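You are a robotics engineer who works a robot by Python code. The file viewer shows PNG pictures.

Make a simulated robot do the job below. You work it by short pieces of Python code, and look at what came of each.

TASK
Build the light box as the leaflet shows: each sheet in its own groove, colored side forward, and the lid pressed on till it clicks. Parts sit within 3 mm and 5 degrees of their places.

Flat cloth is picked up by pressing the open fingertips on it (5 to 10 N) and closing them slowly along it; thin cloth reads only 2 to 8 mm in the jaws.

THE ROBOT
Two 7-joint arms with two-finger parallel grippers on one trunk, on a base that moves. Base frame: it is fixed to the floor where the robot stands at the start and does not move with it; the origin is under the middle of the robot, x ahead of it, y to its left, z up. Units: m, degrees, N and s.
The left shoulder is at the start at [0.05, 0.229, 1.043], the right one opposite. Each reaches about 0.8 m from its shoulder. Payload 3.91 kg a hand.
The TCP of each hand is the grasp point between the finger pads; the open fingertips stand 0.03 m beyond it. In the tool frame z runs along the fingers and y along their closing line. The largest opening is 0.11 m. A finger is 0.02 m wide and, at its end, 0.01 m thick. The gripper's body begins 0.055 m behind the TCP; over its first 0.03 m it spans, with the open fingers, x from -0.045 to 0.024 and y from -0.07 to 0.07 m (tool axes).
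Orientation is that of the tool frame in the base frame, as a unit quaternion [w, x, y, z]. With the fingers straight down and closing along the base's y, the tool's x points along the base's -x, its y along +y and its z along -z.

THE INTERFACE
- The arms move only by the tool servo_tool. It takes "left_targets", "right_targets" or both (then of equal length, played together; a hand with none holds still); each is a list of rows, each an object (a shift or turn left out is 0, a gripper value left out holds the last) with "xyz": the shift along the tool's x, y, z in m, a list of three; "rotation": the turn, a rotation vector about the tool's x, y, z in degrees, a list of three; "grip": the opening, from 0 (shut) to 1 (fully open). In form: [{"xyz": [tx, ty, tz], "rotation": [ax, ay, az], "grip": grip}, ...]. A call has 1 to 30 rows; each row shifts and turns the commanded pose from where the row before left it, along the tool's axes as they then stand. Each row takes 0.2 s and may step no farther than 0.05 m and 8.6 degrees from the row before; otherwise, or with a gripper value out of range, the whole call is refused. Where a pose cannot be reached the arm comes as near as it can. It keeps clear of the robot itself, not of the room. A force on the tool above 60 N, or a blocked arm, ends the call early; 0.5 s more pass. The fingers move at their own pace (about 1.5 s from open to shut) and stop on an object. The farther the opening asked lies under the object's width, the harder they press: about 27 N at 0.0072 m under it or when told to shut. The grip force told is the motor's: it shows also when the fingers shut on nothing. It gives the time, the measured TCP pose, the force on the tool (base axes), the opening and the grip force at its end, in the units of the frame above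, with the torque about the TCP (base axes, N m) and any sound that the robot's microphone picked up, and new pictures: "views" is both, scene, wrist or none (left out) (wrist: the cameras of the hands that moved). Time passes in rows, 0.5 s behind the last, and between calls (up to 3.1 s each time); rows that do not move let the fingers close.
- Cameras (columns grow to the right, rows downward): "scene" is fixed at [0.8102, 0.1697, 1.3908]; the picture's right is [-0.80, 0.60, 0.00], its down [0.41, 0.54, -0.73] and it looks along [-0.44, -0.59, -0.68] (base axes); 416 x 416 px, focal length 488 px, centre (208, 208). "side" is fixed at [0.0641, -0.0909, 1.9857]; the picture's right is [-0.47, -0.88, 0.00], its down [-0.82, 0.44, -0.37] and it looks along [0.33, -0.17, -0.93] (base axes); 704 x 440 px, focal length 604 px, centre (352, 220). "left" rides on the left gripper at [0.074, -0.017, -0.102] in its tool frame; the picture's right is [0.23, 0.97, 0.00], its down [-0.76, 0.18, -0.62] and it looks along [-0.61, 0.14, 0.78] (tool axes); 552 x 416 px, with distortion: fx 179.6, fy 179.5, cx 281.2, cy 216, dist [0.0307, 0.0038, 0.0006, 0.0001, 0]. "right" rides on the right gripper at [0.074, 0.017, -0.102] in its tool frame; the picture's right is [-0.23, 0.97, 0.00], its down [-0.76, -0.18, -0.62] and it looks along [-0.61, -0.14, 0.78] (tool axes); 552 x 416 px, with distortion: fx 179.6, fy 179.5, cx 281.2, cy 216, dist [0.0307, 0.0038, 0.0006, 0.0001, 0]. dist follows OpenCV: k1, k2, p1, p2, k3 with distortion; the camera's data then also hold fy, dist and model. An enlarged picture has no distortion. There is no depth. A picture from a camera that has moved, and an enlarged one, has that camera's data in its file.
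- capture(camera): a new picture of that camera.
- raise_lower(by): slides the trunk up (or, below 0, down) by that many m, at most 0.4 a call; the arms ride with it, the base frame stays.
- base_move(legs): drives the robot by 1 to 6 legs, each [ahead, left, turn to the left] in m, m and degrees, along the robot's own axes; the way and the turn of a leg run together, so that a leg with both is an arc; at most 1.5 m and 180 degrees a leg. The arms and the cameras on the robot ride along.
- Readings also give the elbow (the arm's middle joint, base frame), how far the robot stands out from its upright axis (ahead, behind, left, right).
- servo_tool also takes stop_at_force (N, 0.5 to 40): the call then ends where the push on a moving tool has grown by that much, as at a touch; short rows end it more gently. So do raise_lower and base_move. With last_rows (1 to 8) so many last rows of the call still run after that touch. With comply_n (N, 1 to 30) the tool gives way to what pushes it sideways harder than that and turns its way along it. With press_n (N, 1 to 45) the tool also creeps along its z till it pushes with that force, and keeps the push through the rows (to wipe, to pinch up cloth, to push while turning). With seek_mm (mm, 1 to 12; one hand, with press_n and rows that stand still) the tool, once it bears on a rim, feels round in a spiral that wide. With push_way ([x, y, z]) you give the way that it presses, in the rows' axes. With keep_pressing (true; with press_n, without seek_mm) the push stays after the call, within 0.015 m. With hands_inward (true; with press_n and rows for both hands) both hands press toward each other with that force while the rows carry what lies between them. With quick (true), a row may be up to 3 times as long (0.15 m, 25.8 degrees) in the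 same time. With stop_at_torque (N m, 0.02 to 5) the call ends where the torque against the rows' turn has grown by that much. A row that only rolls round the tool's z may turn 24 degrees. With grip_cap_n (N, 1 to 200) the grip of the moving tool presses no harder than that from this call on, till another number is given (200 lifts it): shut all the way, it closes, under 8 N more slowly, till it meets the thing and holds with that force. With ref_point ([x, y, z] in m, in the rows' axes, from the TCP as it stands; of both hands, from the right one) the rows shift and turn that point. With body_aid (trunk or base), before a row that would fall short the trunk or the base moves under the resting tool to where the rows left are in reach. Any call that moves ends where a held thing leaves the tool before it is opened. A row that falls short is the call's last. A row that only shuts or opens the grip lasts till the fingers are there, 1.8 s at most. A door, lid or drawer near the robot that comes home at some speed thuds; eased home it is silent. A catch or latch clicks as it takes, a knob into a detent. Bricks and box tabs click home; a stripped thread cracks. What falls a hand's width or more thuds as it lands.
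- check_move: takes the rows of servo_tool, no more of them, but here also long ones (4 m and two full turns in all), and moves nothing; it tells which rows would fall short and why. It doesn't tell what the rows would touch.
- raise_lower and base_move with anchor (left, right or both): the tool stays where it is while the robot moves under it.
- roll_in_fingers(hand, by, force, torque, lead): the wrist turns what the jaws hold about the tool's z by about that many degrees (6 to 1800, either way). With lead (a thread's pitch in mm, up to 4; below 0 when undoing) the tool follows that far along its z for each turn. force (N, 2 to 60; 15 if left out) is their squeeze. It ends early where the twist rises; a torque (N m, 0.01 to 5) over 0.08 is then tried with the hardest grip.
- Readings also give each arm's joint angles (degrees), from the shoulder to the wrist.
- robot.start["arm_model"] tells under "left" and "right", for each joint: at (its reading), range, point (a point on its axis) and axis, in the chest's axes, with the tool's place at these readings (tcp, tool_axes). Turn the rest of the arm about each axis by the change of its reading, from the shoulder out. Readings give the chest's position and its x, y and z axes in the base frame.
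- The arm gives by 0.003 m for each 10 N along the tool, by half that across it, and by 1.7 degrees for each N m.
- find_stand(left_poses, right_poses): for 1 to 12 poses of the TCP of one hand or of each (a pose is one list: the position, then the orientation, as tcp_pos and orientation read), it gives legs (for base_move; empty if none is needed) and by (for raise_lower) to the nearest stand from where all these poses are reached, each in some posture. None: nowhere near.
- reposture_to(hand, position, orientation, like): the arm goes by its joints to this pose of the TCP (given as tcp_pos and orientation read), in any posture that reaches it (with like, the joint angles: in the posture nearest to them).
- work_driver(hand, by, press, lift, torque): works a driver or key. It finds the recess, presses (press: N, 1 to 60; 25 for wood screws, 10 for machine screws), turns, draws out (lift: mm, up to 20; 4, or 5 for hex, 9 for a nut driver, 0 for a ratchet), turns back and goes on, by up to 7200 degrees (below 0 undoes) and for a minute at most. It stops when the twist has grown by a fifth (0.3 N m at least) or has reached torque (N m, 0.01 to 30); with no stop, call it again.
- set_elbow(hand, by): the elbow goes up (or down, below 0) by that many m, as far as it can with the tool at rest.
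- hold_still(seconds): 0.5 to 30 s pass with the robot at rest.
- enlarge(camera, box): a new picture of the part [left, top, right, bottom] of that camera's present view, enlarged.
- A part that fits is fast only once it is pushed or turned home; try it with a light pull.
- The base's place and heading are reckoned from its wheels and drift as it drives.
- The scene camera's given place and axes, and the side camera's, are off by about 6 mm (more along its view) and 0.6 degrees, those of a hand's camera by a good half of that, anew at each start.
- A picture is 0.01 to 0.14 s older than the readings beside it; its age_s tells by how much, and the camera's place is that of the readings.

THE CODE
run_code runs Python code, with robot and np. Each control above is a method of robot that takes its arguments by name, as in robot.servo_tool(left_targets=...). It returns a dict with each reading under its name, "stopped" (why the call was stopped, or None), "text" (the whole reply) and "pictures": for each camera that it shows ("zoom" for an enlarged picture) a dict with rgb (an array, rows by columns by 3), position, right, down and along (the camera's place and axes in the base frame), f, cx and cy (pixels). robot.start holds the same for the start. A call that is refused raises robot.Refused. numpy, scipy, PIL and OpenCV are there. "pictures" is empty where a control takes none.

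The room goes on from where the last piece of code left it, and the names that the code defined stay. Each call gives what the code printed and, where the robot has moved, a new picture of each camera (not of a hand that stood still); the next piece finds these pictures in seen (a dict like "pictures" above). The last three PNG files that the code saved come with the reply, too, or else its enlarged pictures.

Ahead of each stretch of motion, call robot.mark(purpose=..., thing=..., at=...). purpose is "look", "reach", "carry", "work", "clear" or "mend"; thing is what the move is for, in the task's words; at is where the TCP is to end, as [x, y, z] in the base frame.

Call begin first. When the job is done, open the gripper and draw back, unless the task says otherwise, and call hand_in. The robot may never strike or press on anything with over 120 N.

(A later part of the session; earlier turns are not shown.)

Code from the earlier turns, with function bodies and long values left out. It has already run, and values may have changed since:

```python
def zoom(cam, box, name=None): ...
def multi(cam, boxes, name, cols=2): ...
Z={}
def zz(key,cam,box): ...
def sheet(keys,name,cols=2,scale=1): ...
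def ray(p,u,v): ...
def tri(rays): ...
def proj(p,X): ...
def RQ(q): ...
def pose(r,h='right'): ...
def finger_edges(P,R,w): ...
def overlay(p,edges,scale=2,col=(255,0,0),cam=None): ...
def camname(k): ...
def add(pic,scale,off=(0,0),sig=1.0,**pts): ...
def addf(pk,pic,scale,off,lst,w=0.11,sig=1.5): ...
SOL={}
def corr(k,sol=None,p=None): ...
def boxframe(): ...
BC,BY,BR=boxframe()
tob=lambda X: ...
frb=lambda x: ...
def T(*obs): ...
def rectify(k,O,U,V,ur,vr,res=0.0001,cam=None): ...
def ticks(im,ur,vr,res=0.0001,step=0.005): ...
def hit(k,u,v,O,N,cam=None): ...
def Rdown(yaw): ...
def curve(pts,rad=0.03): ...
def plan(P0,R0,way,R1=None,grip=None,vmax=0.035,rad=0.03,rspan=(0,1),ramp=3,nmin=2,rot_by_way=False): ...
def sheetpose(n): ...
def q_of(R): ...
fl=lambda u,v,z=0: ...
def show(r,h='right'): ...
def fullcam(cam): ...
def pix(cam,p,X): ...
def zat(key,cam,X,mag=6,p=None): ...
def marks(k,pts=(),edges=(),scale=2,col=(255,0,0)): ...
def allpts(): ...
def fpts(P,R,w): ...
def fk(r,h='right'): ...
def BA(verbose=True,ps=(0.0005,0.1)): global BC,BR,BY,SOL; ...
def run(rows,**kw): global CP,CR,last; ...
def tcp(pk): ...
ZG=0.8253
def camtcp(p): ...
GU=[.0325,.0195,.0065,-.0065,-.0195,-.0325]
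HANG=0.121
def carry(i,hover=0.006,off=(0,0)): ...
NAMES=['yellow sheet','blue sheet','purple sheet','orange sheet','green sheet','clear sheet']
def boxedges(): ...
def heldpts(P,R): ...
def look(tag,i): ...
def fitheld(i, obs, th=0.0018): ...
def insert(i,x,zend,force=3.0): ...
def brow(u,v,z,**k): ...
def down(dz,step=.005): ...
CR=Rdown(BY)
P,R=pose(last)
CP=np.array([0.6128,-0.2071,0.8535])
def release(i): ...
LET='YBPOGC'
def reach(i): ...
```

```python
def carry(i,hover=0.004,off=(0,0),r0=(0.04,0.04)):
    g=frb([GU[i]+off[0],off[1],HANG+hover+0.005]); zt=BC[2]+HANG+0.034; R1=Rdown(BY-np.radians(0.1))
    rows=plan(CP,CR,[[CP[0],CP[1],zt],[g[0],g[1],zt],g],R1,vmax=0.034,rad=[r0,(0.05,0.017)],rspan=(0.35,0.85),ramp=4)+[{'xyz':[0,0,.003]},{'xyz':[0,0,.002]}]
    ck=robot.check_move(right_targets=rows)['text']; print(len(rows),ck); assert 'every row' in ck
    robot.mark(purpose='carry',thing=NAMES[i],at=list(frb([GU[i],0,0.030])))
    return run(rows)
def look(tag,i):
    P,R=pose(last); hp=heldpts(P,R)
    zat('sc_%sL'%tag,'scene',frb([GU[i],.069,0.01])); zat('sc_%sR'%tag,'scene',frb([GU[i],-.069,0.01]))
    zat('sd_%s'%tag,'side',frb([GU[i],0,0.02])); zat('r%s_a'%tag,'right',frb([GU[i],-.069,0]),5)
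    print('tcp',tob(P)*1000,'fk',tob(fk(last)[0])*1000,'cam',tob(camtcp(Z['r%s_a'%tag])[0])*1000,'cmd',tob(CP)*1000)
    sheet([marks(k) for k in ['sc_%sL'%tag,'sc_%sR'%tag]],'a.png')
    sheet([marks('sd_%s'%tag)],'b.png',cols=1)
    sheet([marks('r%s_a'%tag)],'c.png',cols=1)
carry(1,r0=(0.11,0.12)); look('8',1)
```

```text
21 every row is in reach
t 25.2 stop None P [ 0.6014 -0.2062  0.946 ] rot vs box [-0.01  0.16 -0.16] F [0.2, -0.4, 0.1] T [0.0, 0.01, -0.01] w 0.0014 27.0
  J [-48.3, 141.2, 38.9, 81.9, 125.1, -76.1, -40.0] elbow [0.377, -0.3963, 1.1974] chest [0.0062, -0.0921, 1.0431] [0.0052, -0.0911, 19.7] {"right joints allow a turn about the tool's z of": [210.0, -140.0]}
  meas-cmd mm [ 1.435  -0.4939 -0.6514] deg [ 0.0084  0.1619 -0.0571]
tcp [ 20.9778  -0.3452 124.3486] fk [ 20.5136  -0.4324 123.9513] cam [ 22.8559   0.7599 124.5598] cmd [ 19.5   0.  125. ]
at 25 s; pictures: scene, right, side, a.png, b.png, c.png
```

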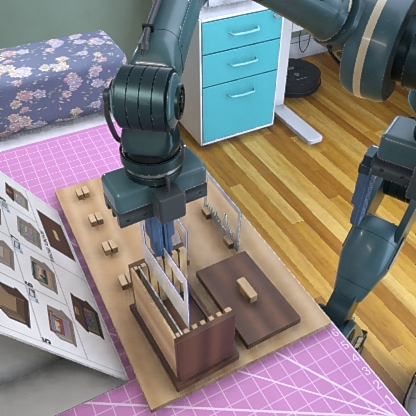

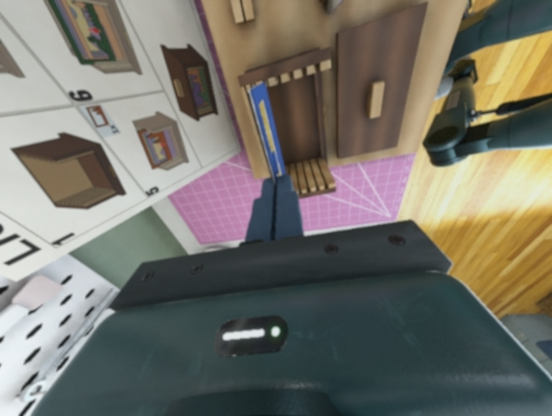

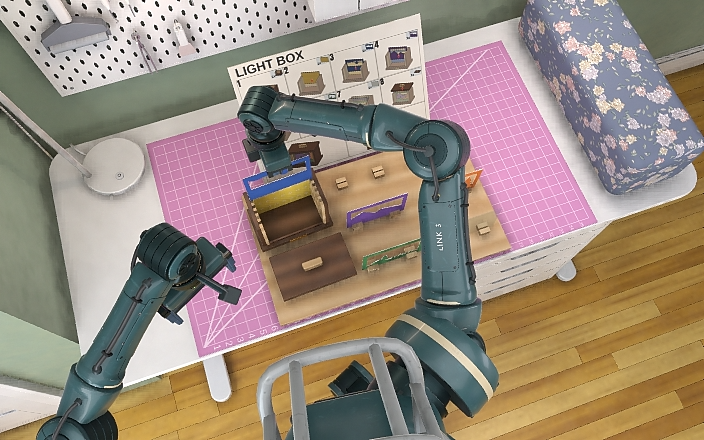

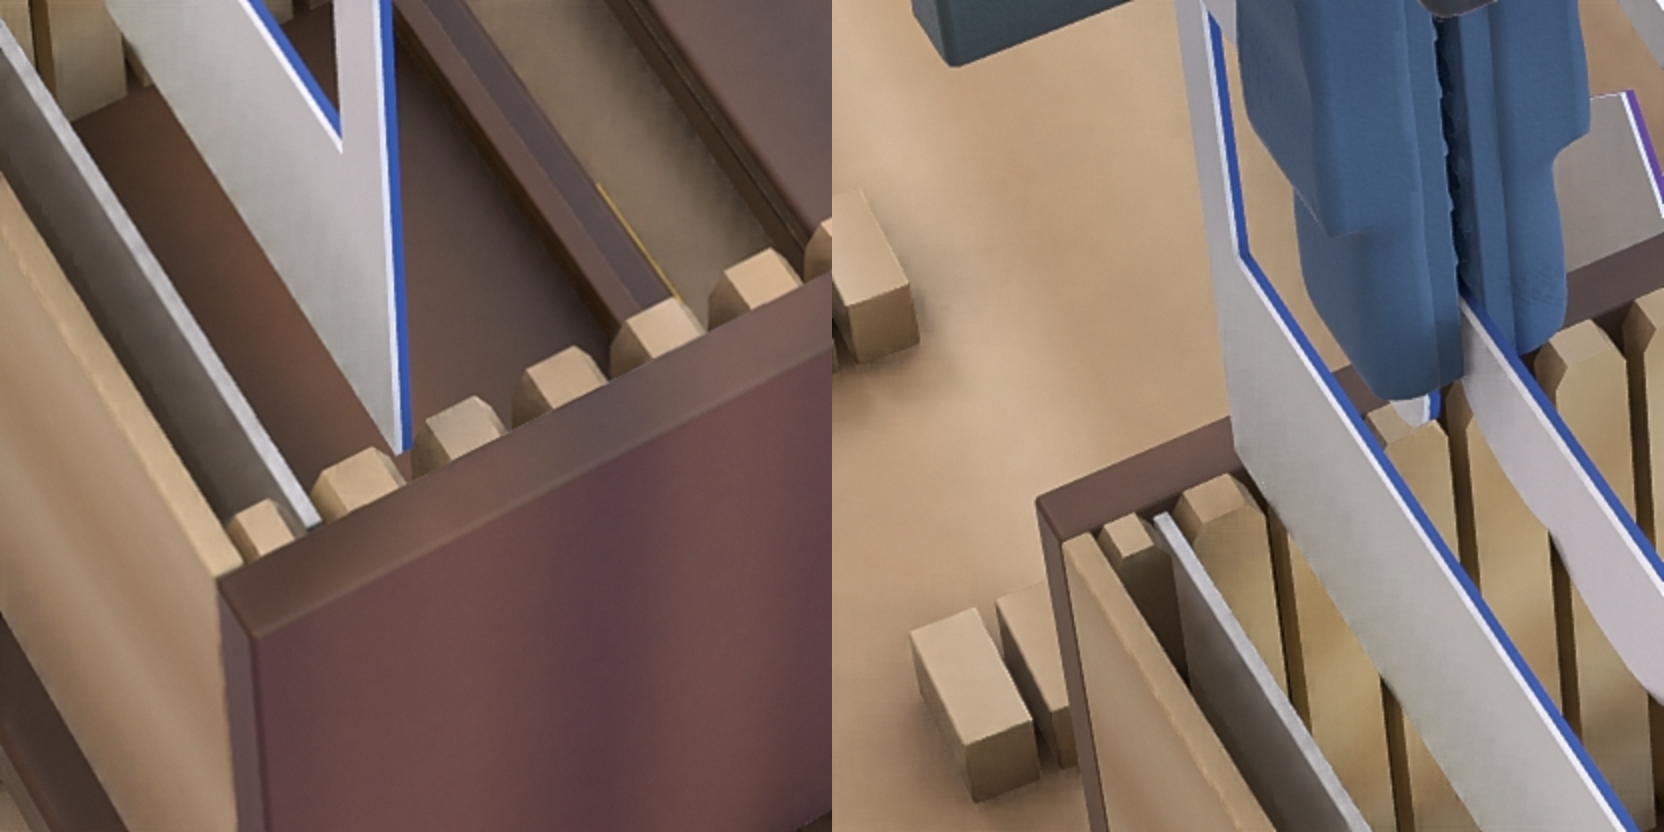

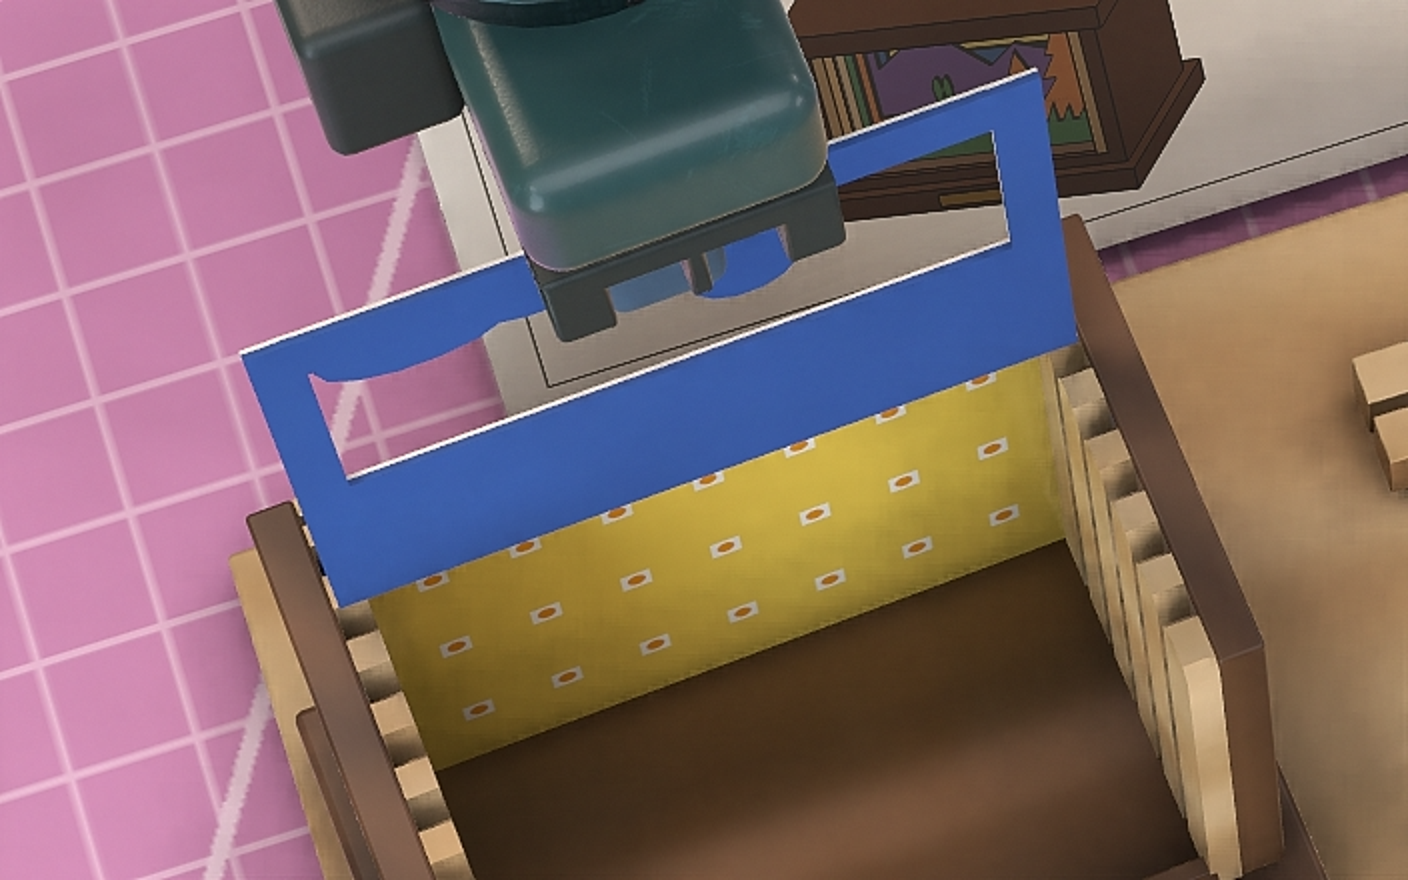

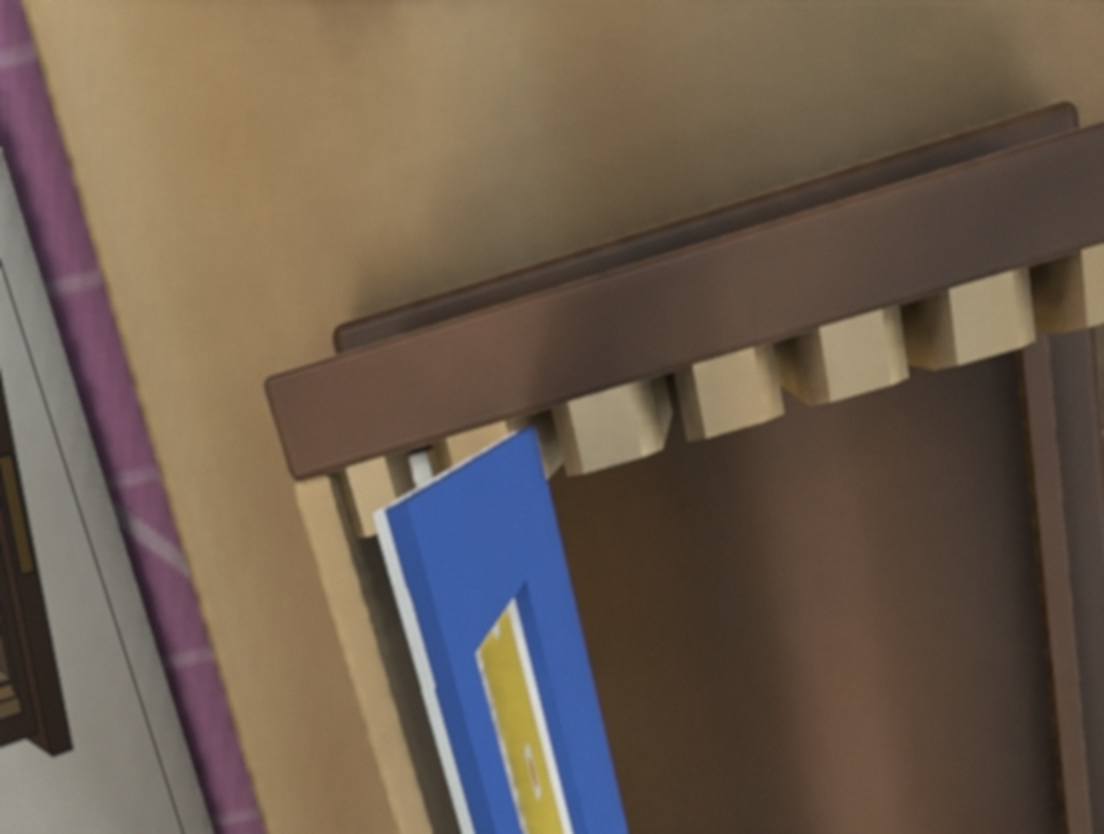

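```python
x=fitheld(1,[('sd_8','TL',1,239,352),('sd_8','TR',1,1035,67),('sd_8','BL',-1,340,608),('sd_8','BR',-1,1078,341),('sc_8L','BL',1,396,455),('sc_8L','BL',-1,411,449),('sc_8R','BR',1,403,447)],th=.002)
```

```text
off groove mm [ 1.6596 -0.1562  4.7546] rot deg [-0.2018  0.0271 -0.3857] res [-0.6  0.1 -0.7  0.5  0.6 -0.   0.1 -0.3 -0.6 -0.2 -0.1 -1.1  0.5  1.1]
at 25 s; pictures: none, as the robot has not moved
```

```python
def insert(i,du,dv,dyaw,dz,force=4):
    rows=[brow(du*.8,dv*.8,-.0005,rotation=[0,0,-dyaw]),brow(du*.2,dv*.2,-.0015),brow(0,0,-.003),brow(0,0,-.003)]+down(dz-.008)
    run(rows,stop_at_force=force)
    P,R=pose(last); print('tcp',tob(P)*1000,'fk',tob(fk(last)[0])*1000,'cmd',tob(CP)*1000)
    zat('sc_6','scene',frb([GU[i],.03,0]),4); zat('sd_6','side',frb([0,0,-.02]))
    sheet([marks('sd_6'),marks('sc_6')],'a.png',cols=1)
insert(1,-.0013,-.0004,0.25,0.0943)
```

```text
t 30.0 stop None P [ 0.5986 -0.206   0.8527] rot vs box [ 0.09 -0.24  0.17] F [2.1, -0.3, 2.0] T [0.0, -0.07, -0.04] w 0.0014 26.3
  J [-57.2, 140.6, 36.7, 85.5, 120.2, -64.2, -37.5] elbow [0.3989, -0.3934, 1.1636] chest [0.0063, -0.0921, 1.0431] [0.0052, -0.0911, 19.7] {"right joints allow a turn about the tool's z of": [210.0, -140.0]}
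  meas-cmd mm [-0.0313 -0.0271  0.3486] deg [ 0.0689 -0.2469  0.0167]
tcp [18.172  -0.4313 31.0486] fk [17.9814  0.4161 30.5222] cmd [18.2004 -0.4011 30.7   ]
at 30 s; pictures: scene, right, side, a.png
```

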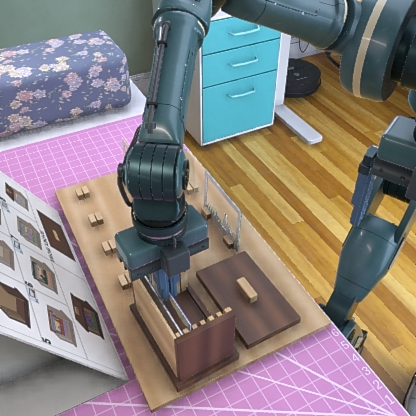

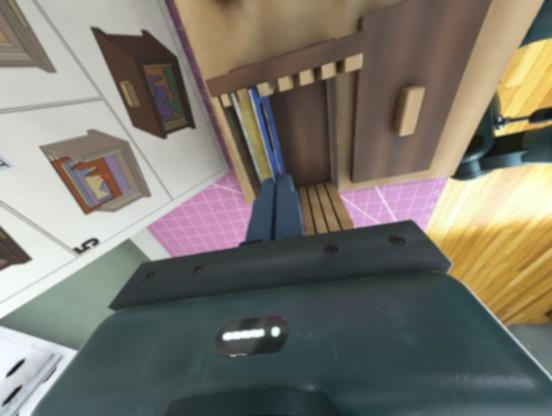

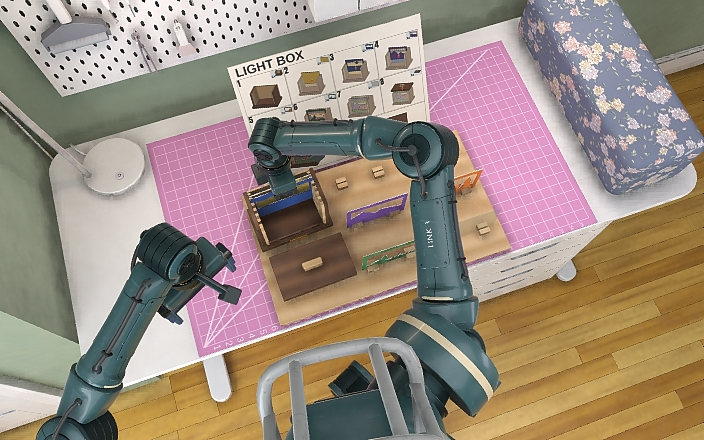

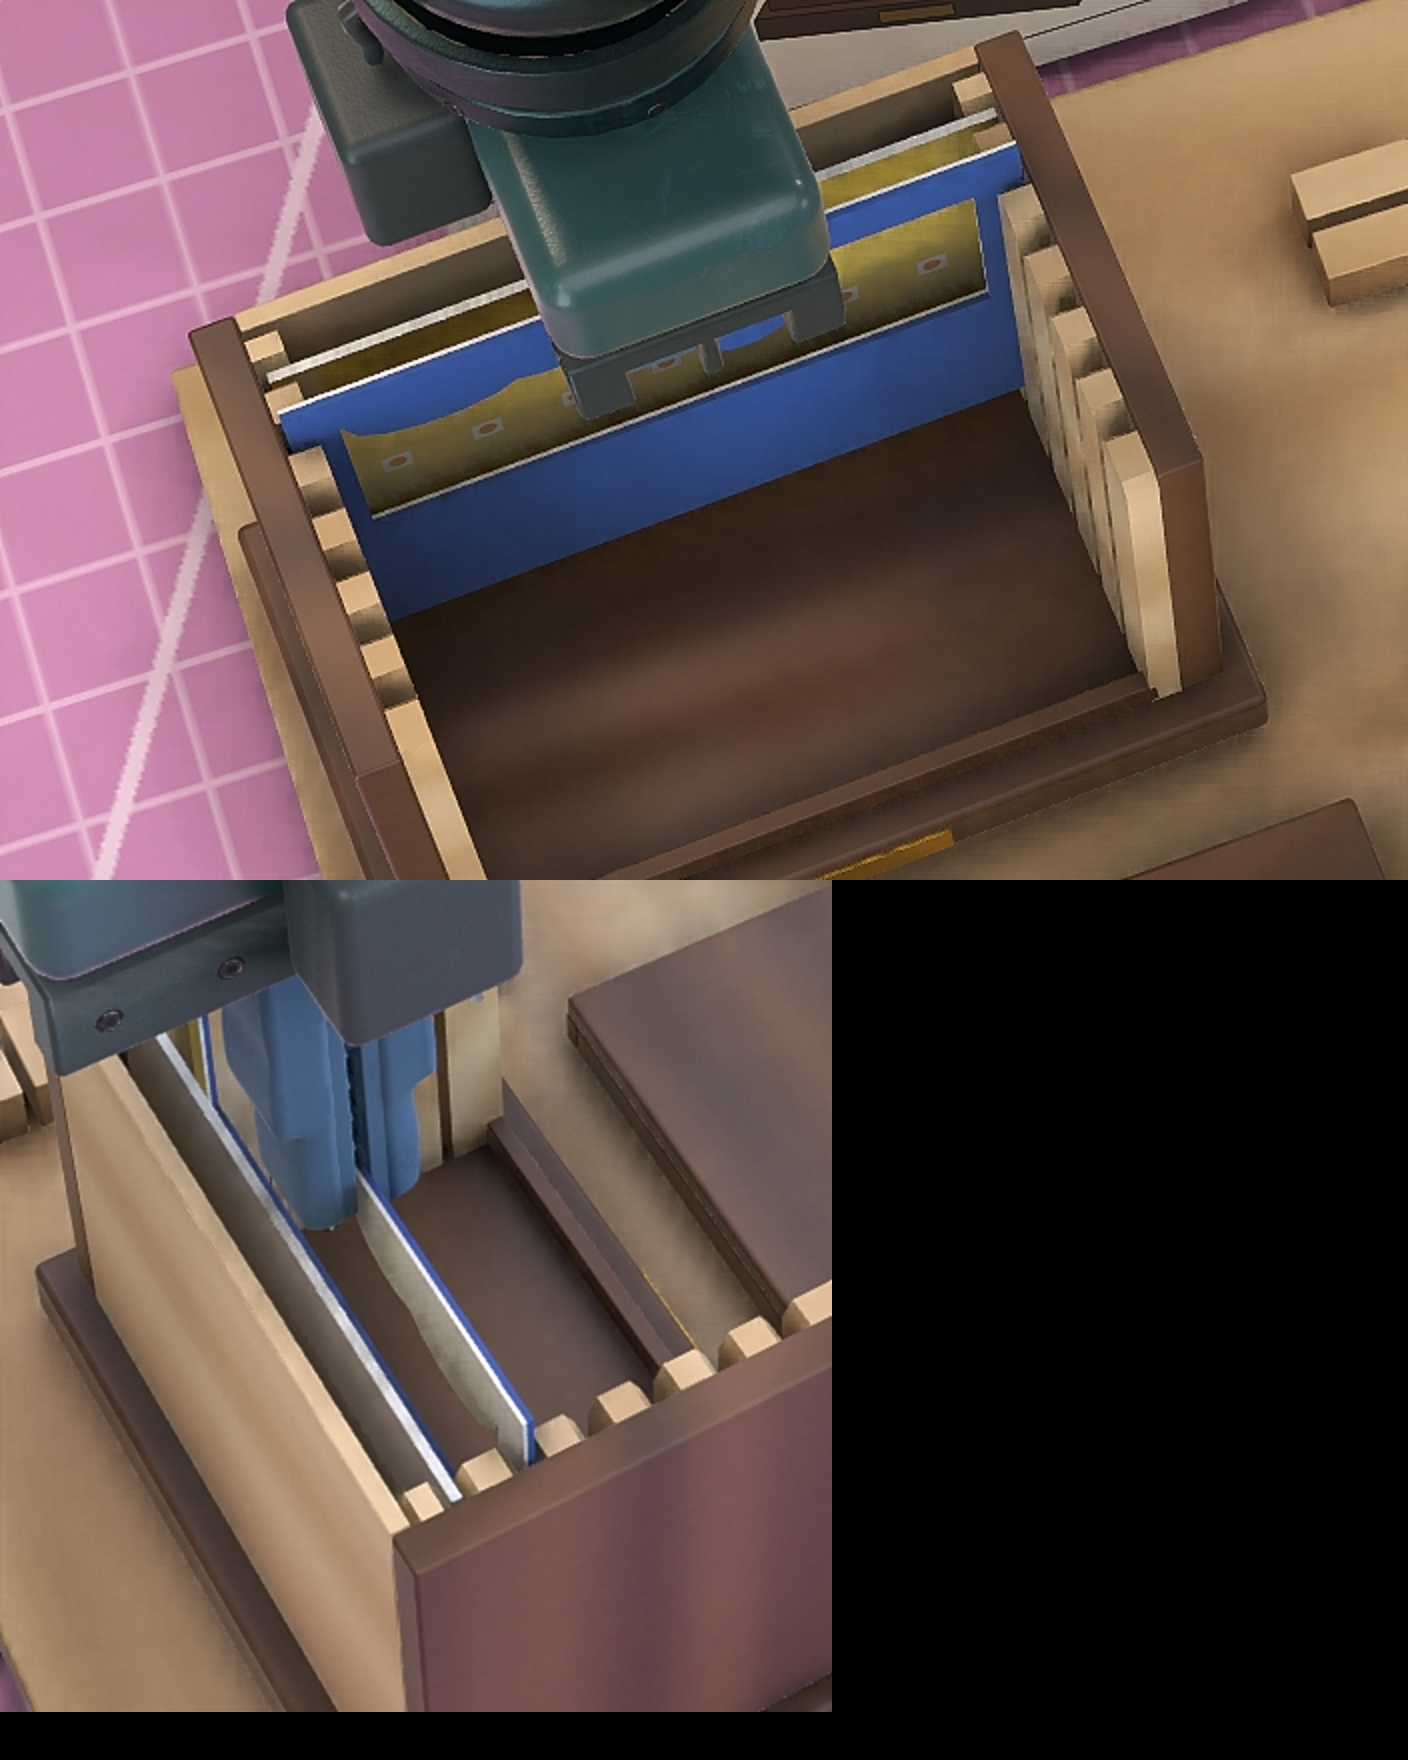

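```python
release(1)
```

```text
t 30.5 stop None P [ 0.598  -0.2053  0.8519] rot vs box [ 0.09 -0.24  0.17] F [0.0, -0.7, 0.6] T [-0.01, 0.01, 0.0] w 0.0086 0.0
  J [-57.2, 140.5, 36.6, 85.7, 120.1, -64.1, -37.3] elbow [0.3989, -0.3934, 1.1636] chest [0.0061, -0.0921, 1.043] [0.0051, -0.0911, 19.7] {'left_mean force': [0.32, -0.03, -0.35], 'right_mean force': [1.23, -0.03, 0.23], "right joints allow a turn about the tool's z of": [210.0, -140.0]}
  meas-cmd mm [-0.6313  0.6729 -0.4514] deg [ 0.0689 -0.2469  0.0167]
[]
at 31 s; pictures: scene, right, side, a.png
```

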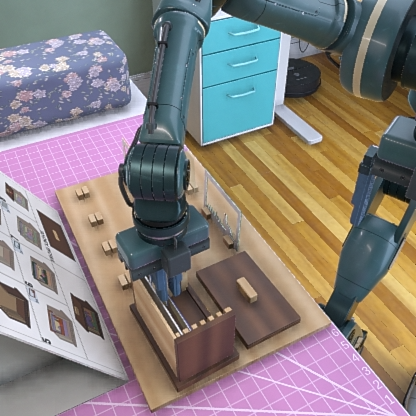

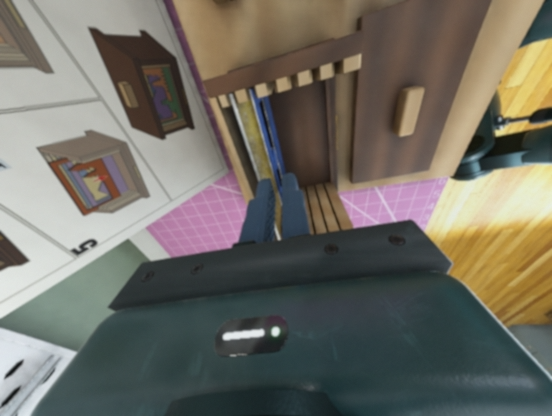

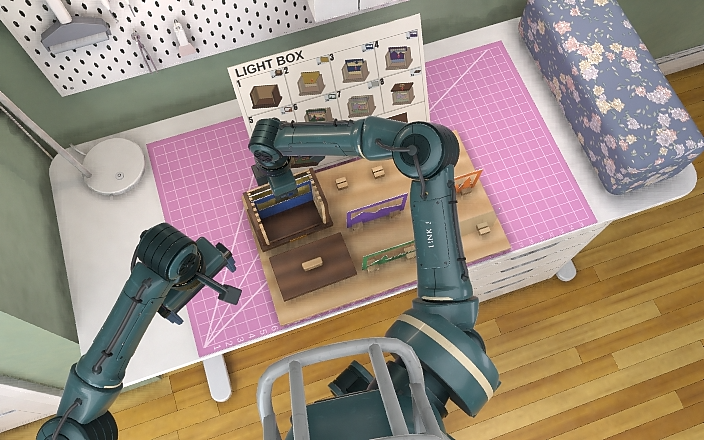

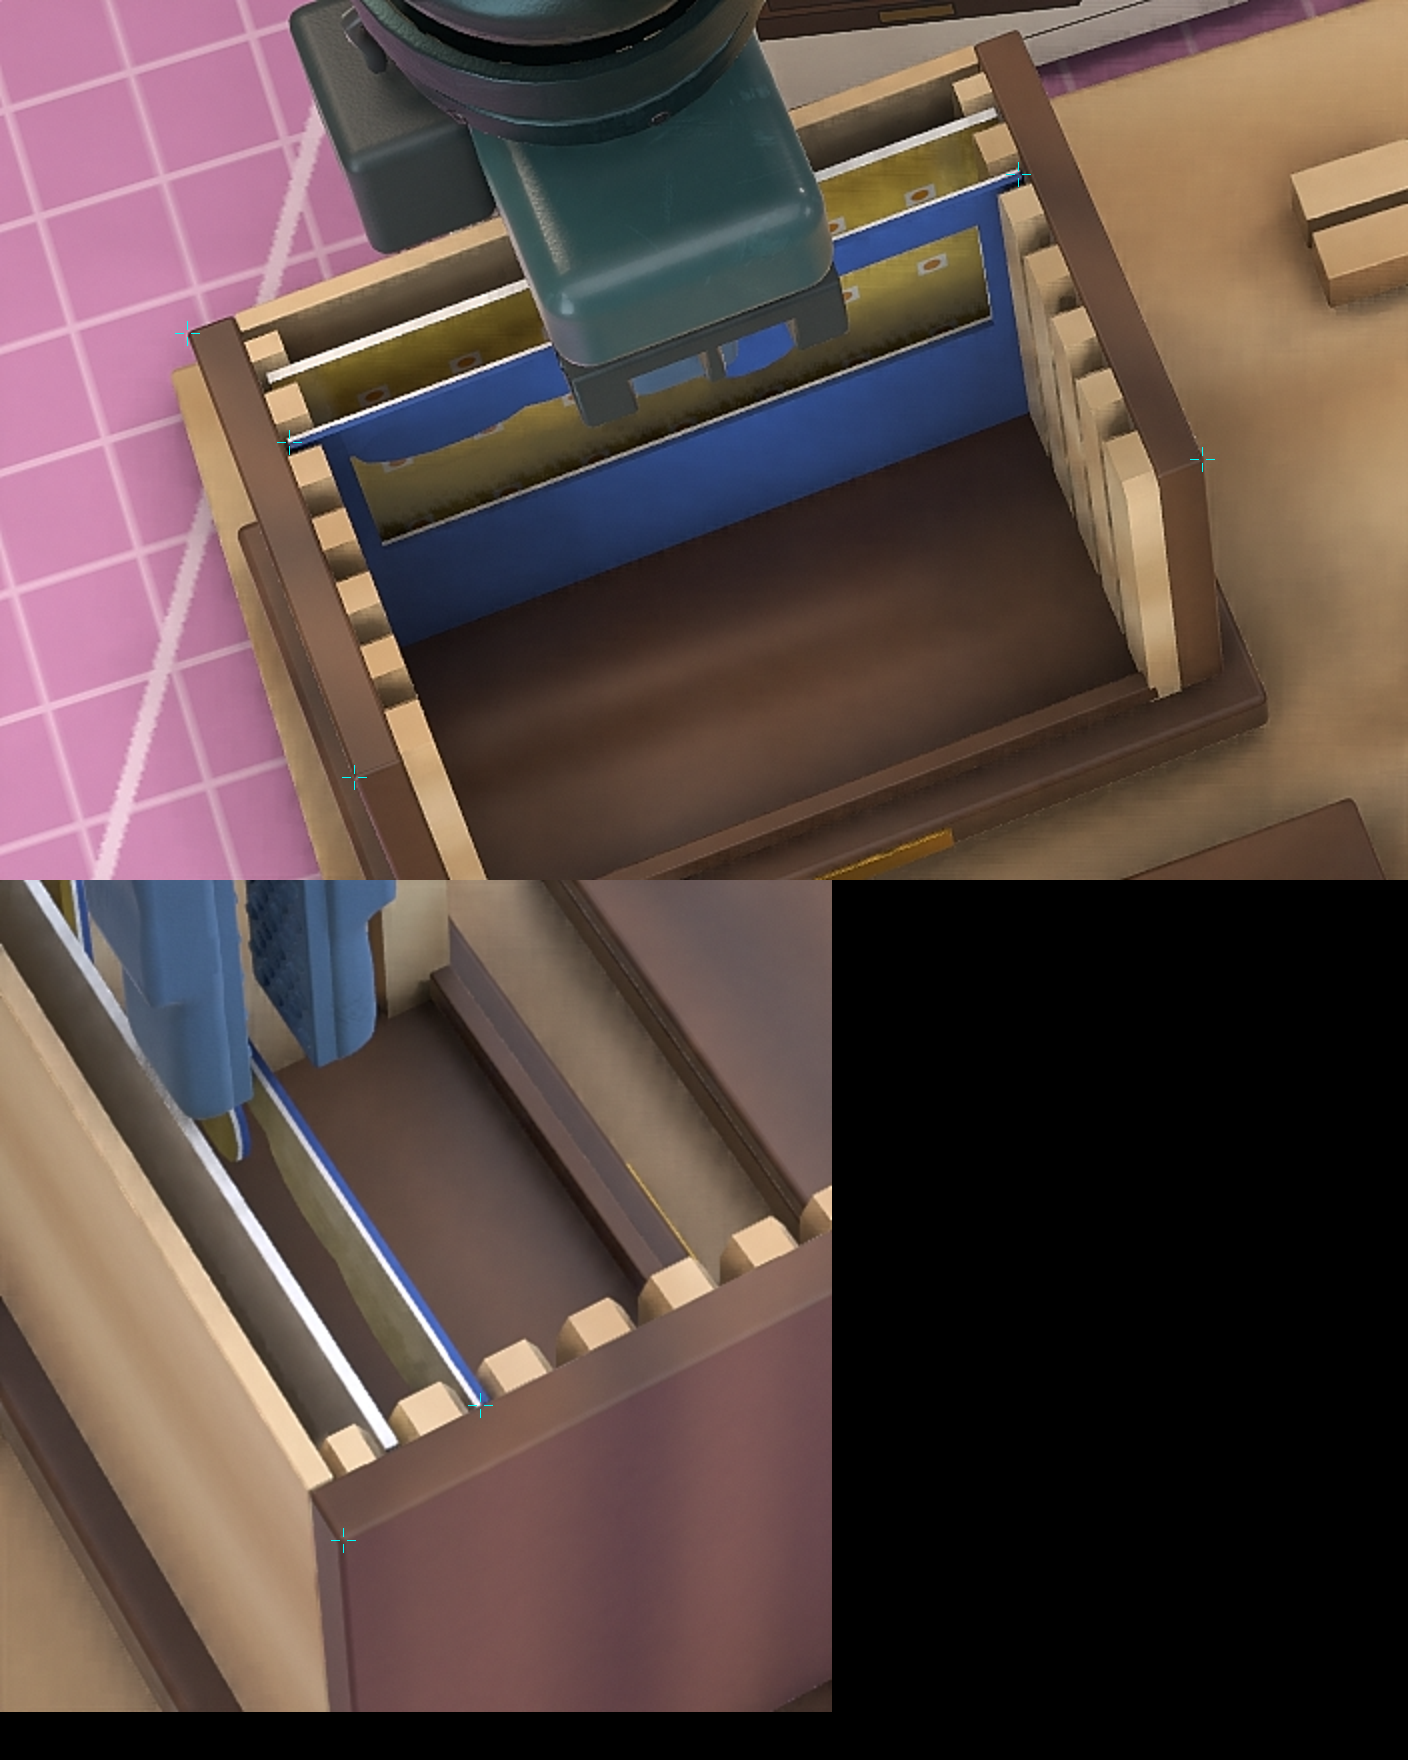

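```python
ZG=0.826
reach(2)
```

```text
12 every row is in reach
t 33.3 stop None P [ 0.4917 -0.3747  0.8246] rot vs box [-0.16 -0.01 -3.24] F [0.0, -0.3, -0.6] T [0.01, 0.02, -0.02] w 0.0262 0.1
  J [-20.5, 99.5, 8.9, 112.8, 93.8, -75.8, -36.3] elbow [0.2693, -0.5671, 1.0873] chest [0.0061, -0.0921, 1.0428] [0.0052, -0.0911, 19.7] {"right joints allow a turn about the tool's z of": [210.0, -130.0]}
  meas-cmd mm [ 2.1703  0.098  -1.4   ] deg [-0.1615  0.013   0.1331]
err [ 1.5014 -0.3346 -1.7976]
t 34.3 stop None P [ 0.4916 -0.3747  0.8245] rot vs box [-0.09  0.08 -3.24] F [-0.5, 0.3, 0.1] T [0.0, 0.03, 0.02] w 0.0008 26.6
  J [-20.5, 99.5, 8.9, 112.8, 93.8, -75.8, -36.3] elbow [0.2693, -0.5671, 1.0873] chest [0.0061, -0.0921, 1.0428] [0.0052, -0.0911, 19.7] {'left_mean force': [-0.02, 0.0, -0.09], 'right_mean force': [0.04, 0.03, 0.12], "right joints allow a turn about the tool's z of": [210.0, -130.0]}
  meas-cmd mm [ 2.0703  0.098  -1.5   ] deg [-0.0742  0.0873  0.1331]
fk-cmd [ 0.8325 -0.7672 -2.1953]
at 34 s; pictures: scene, right, side, a.png
```

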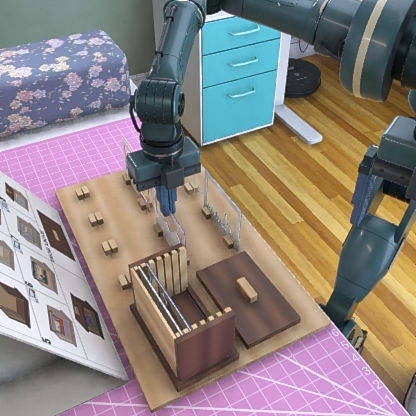

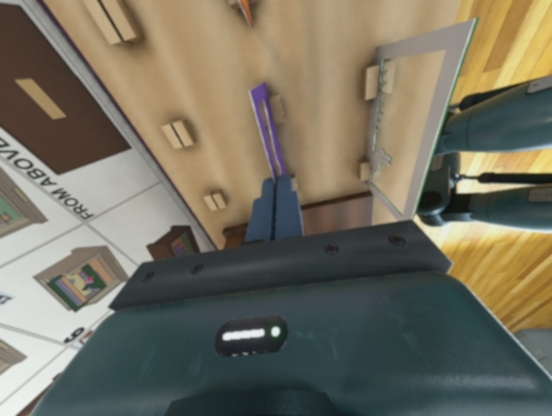

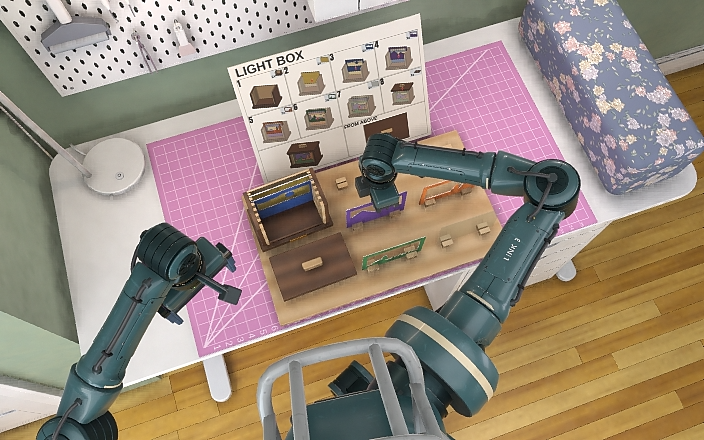

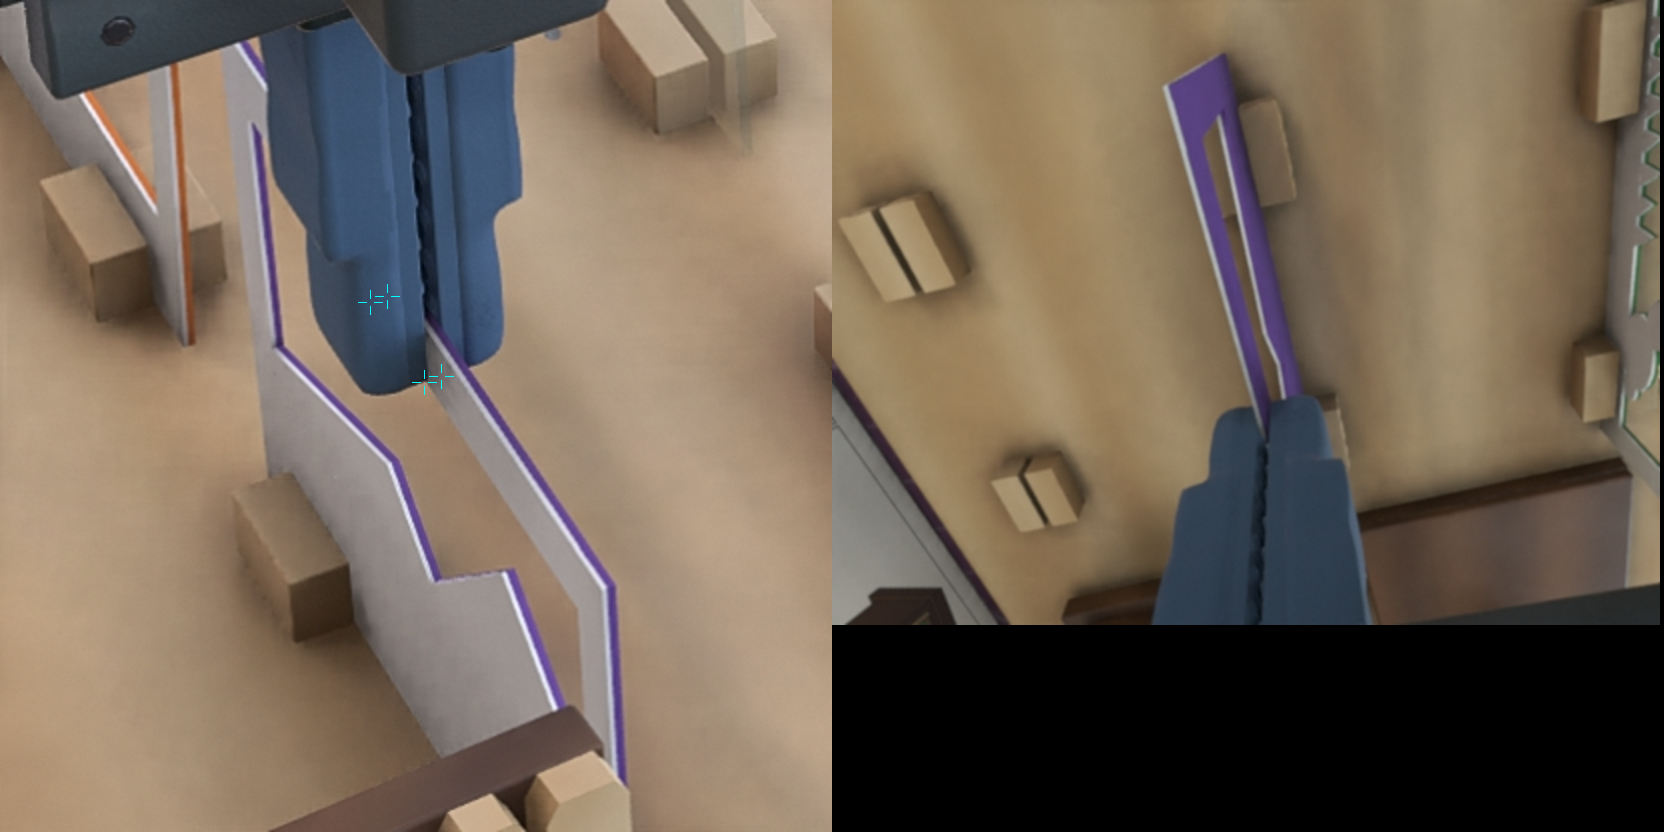

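```python
carry(2,off=(0,-.001),r0=(0.06,0.06)); look('8',2)
```

```text
16 every row is in reach
t 37.7 stop None P [ 0.5855 -0.2062  0.9464] rot vs box [ 0.16  0.01 -0.32] F [-0.4, 0.2, 0.2] T [0.01, -0.03, 0.03] w 0.0008 27.3
  J [-46.6, 139.3, 39.4, 86.1, 123.7, -75.9, -37.5] elbow [0.3746, -0.4085, 1.1951] chest [0.0062, -0.0921, 1.0424] [0.0052, -0.0911, 19.7] {"right joints allow a turn about the tool's z of": [210.0, -140.0]}
  meas-cmd mm [-1.4308 -0.8225 -0.2514] deg [ 0.1619 -0.0084 -0.2189]
tcp [  5.1604  -1.9639 124.7486] fk [  6.7441  -2.0885 125.0474] cam [  8.7469  -1.2205 125.0797] cmd [  6.5  -1.  125. ]
at 38 s; pictures: scene, right, side, a.png, b.png, c.png
```

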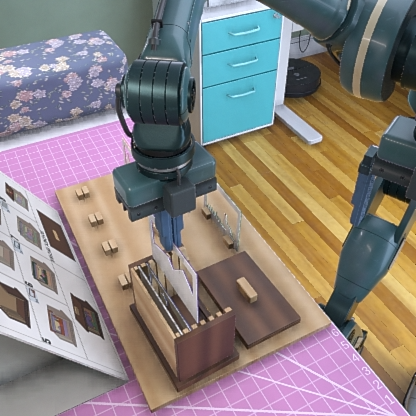

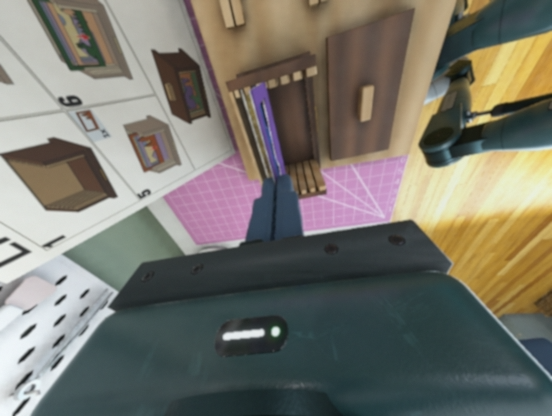

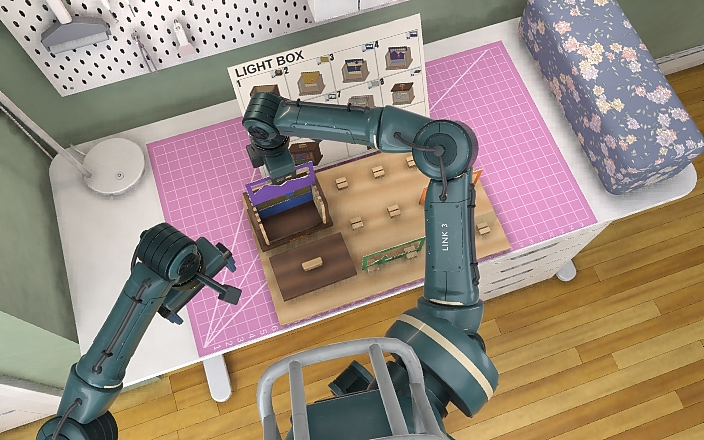

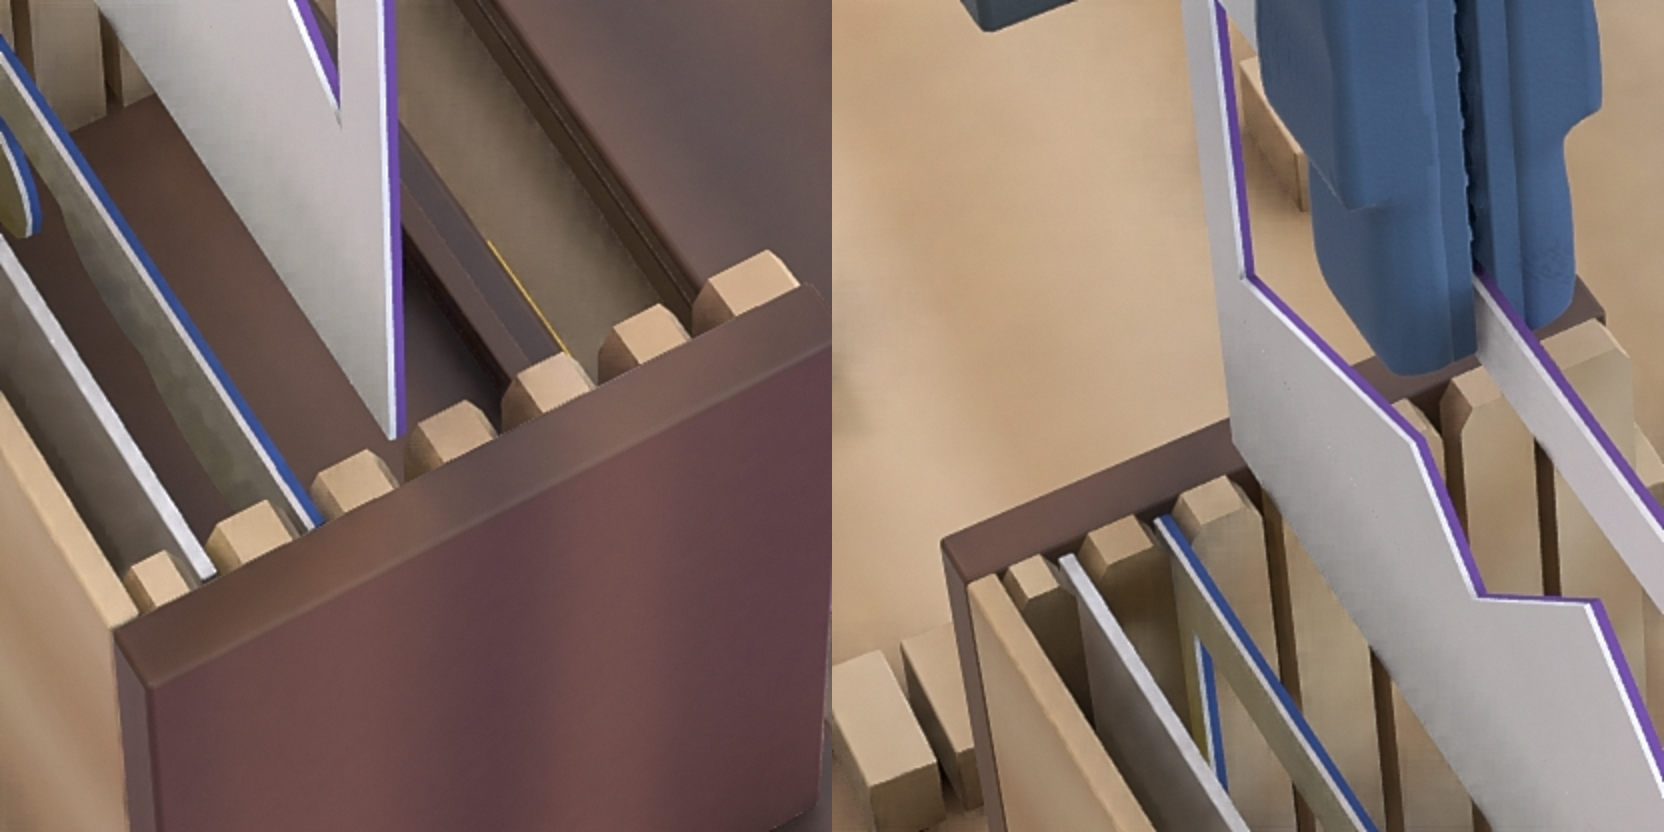

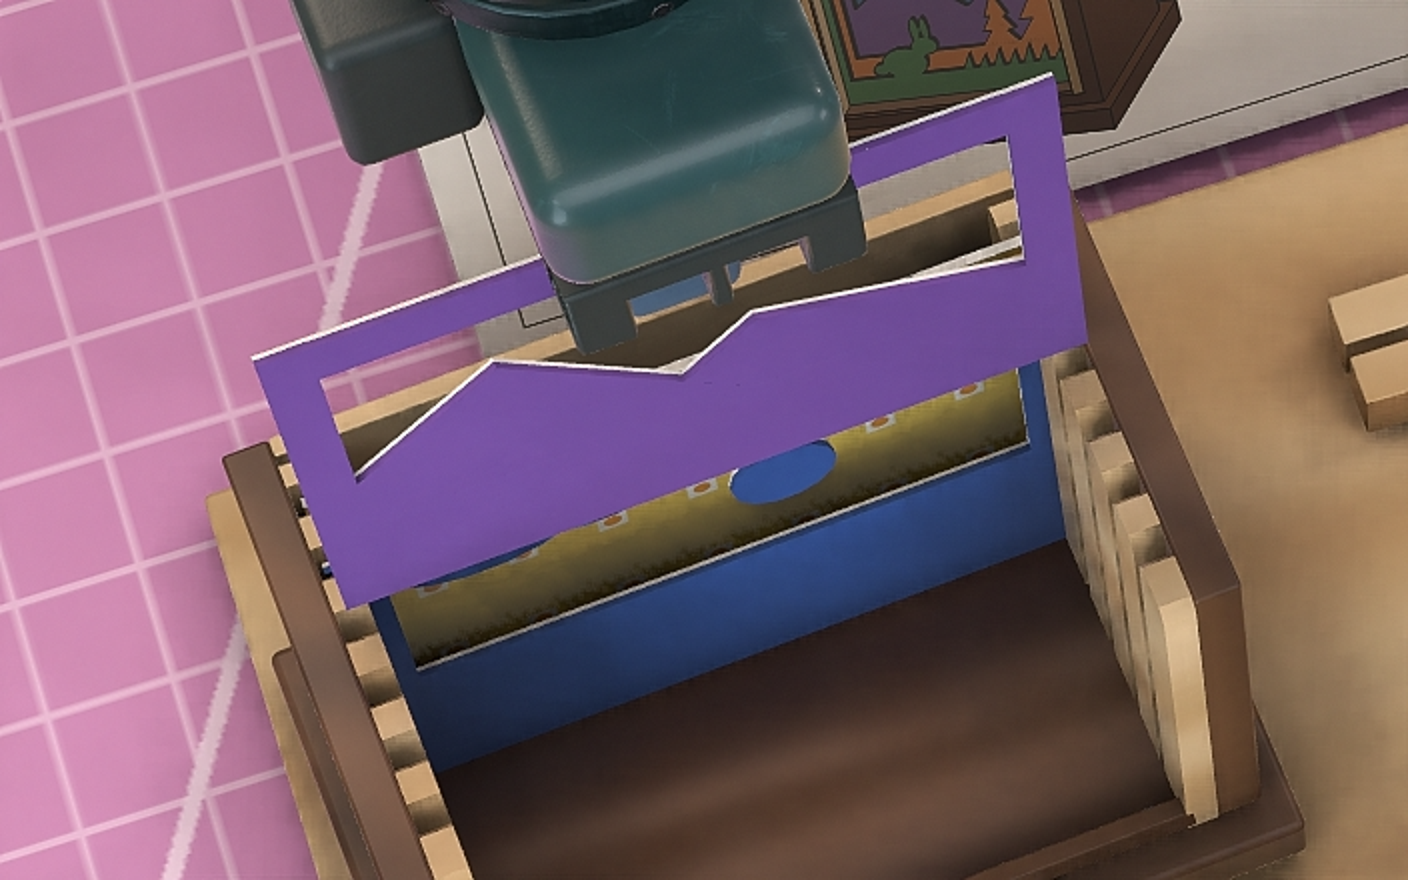

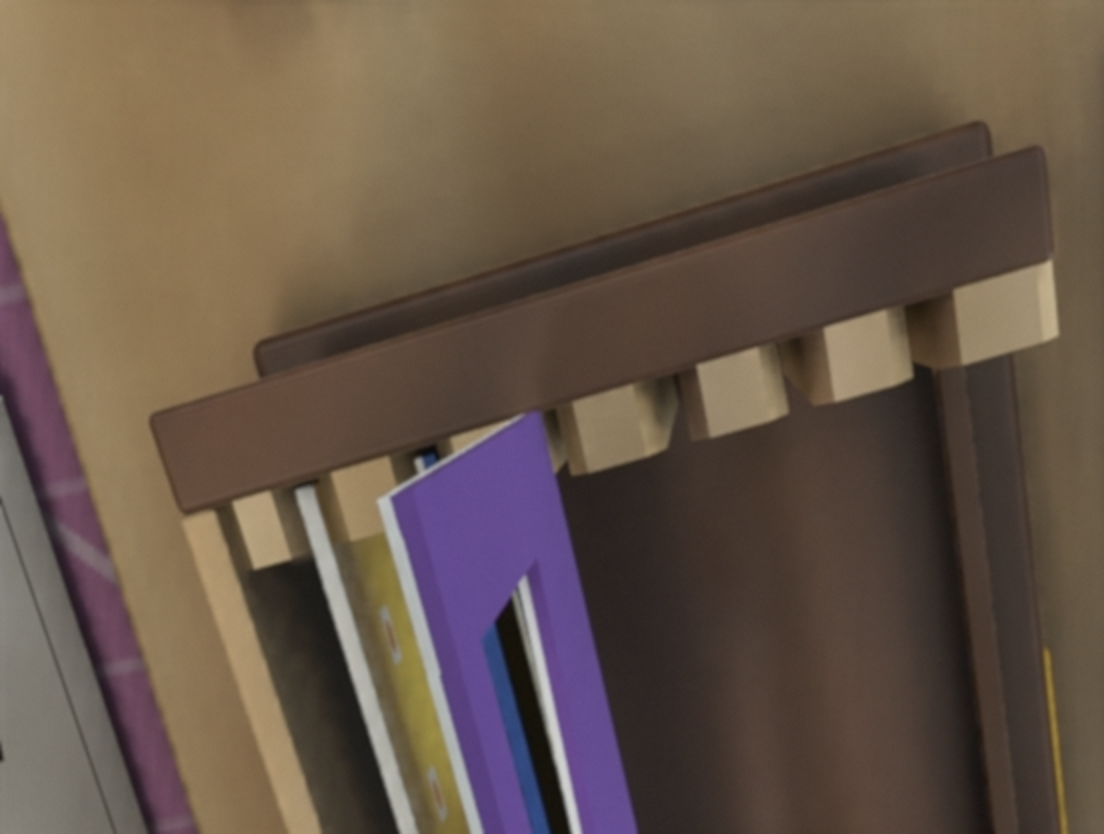

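```python
x=fitheld(2,[('sd_8','TL',1,251,357),('sd_8','TR',1,1052,72),('sd_8','BL',-1,347,610),('sd_8','BR',-1,1089,342),('sc_8L','BL',1,391,440),('sc_8L','BL',-1,406,434),('sc_8R','BR',1,401,443)],th=.002)
def predict(i,x):
    p=(x[:2]-[GU[i],0])+tob(CP)[:2]+np.array([-.0007,.0004])-tob(fk(last)[0])[:2]; print('predicted settled offset mm',p*1000); return p
predict(2,x)
```

```text
off groove mm [ 0.9396 -1.2955  5.4276] rot deg [ 0.2725 -0.0481 -0.2928] res [ 0.3 -0.  -0.8  0.2  0.5  0.1 -0.6  0.2 -0.4  0.1 -0.1 -0.7  0.2  0.2]
predicted settled offset mm [-0.0045  0.193 ]
at 38 s; pictures: none, as the robot has not moved
```

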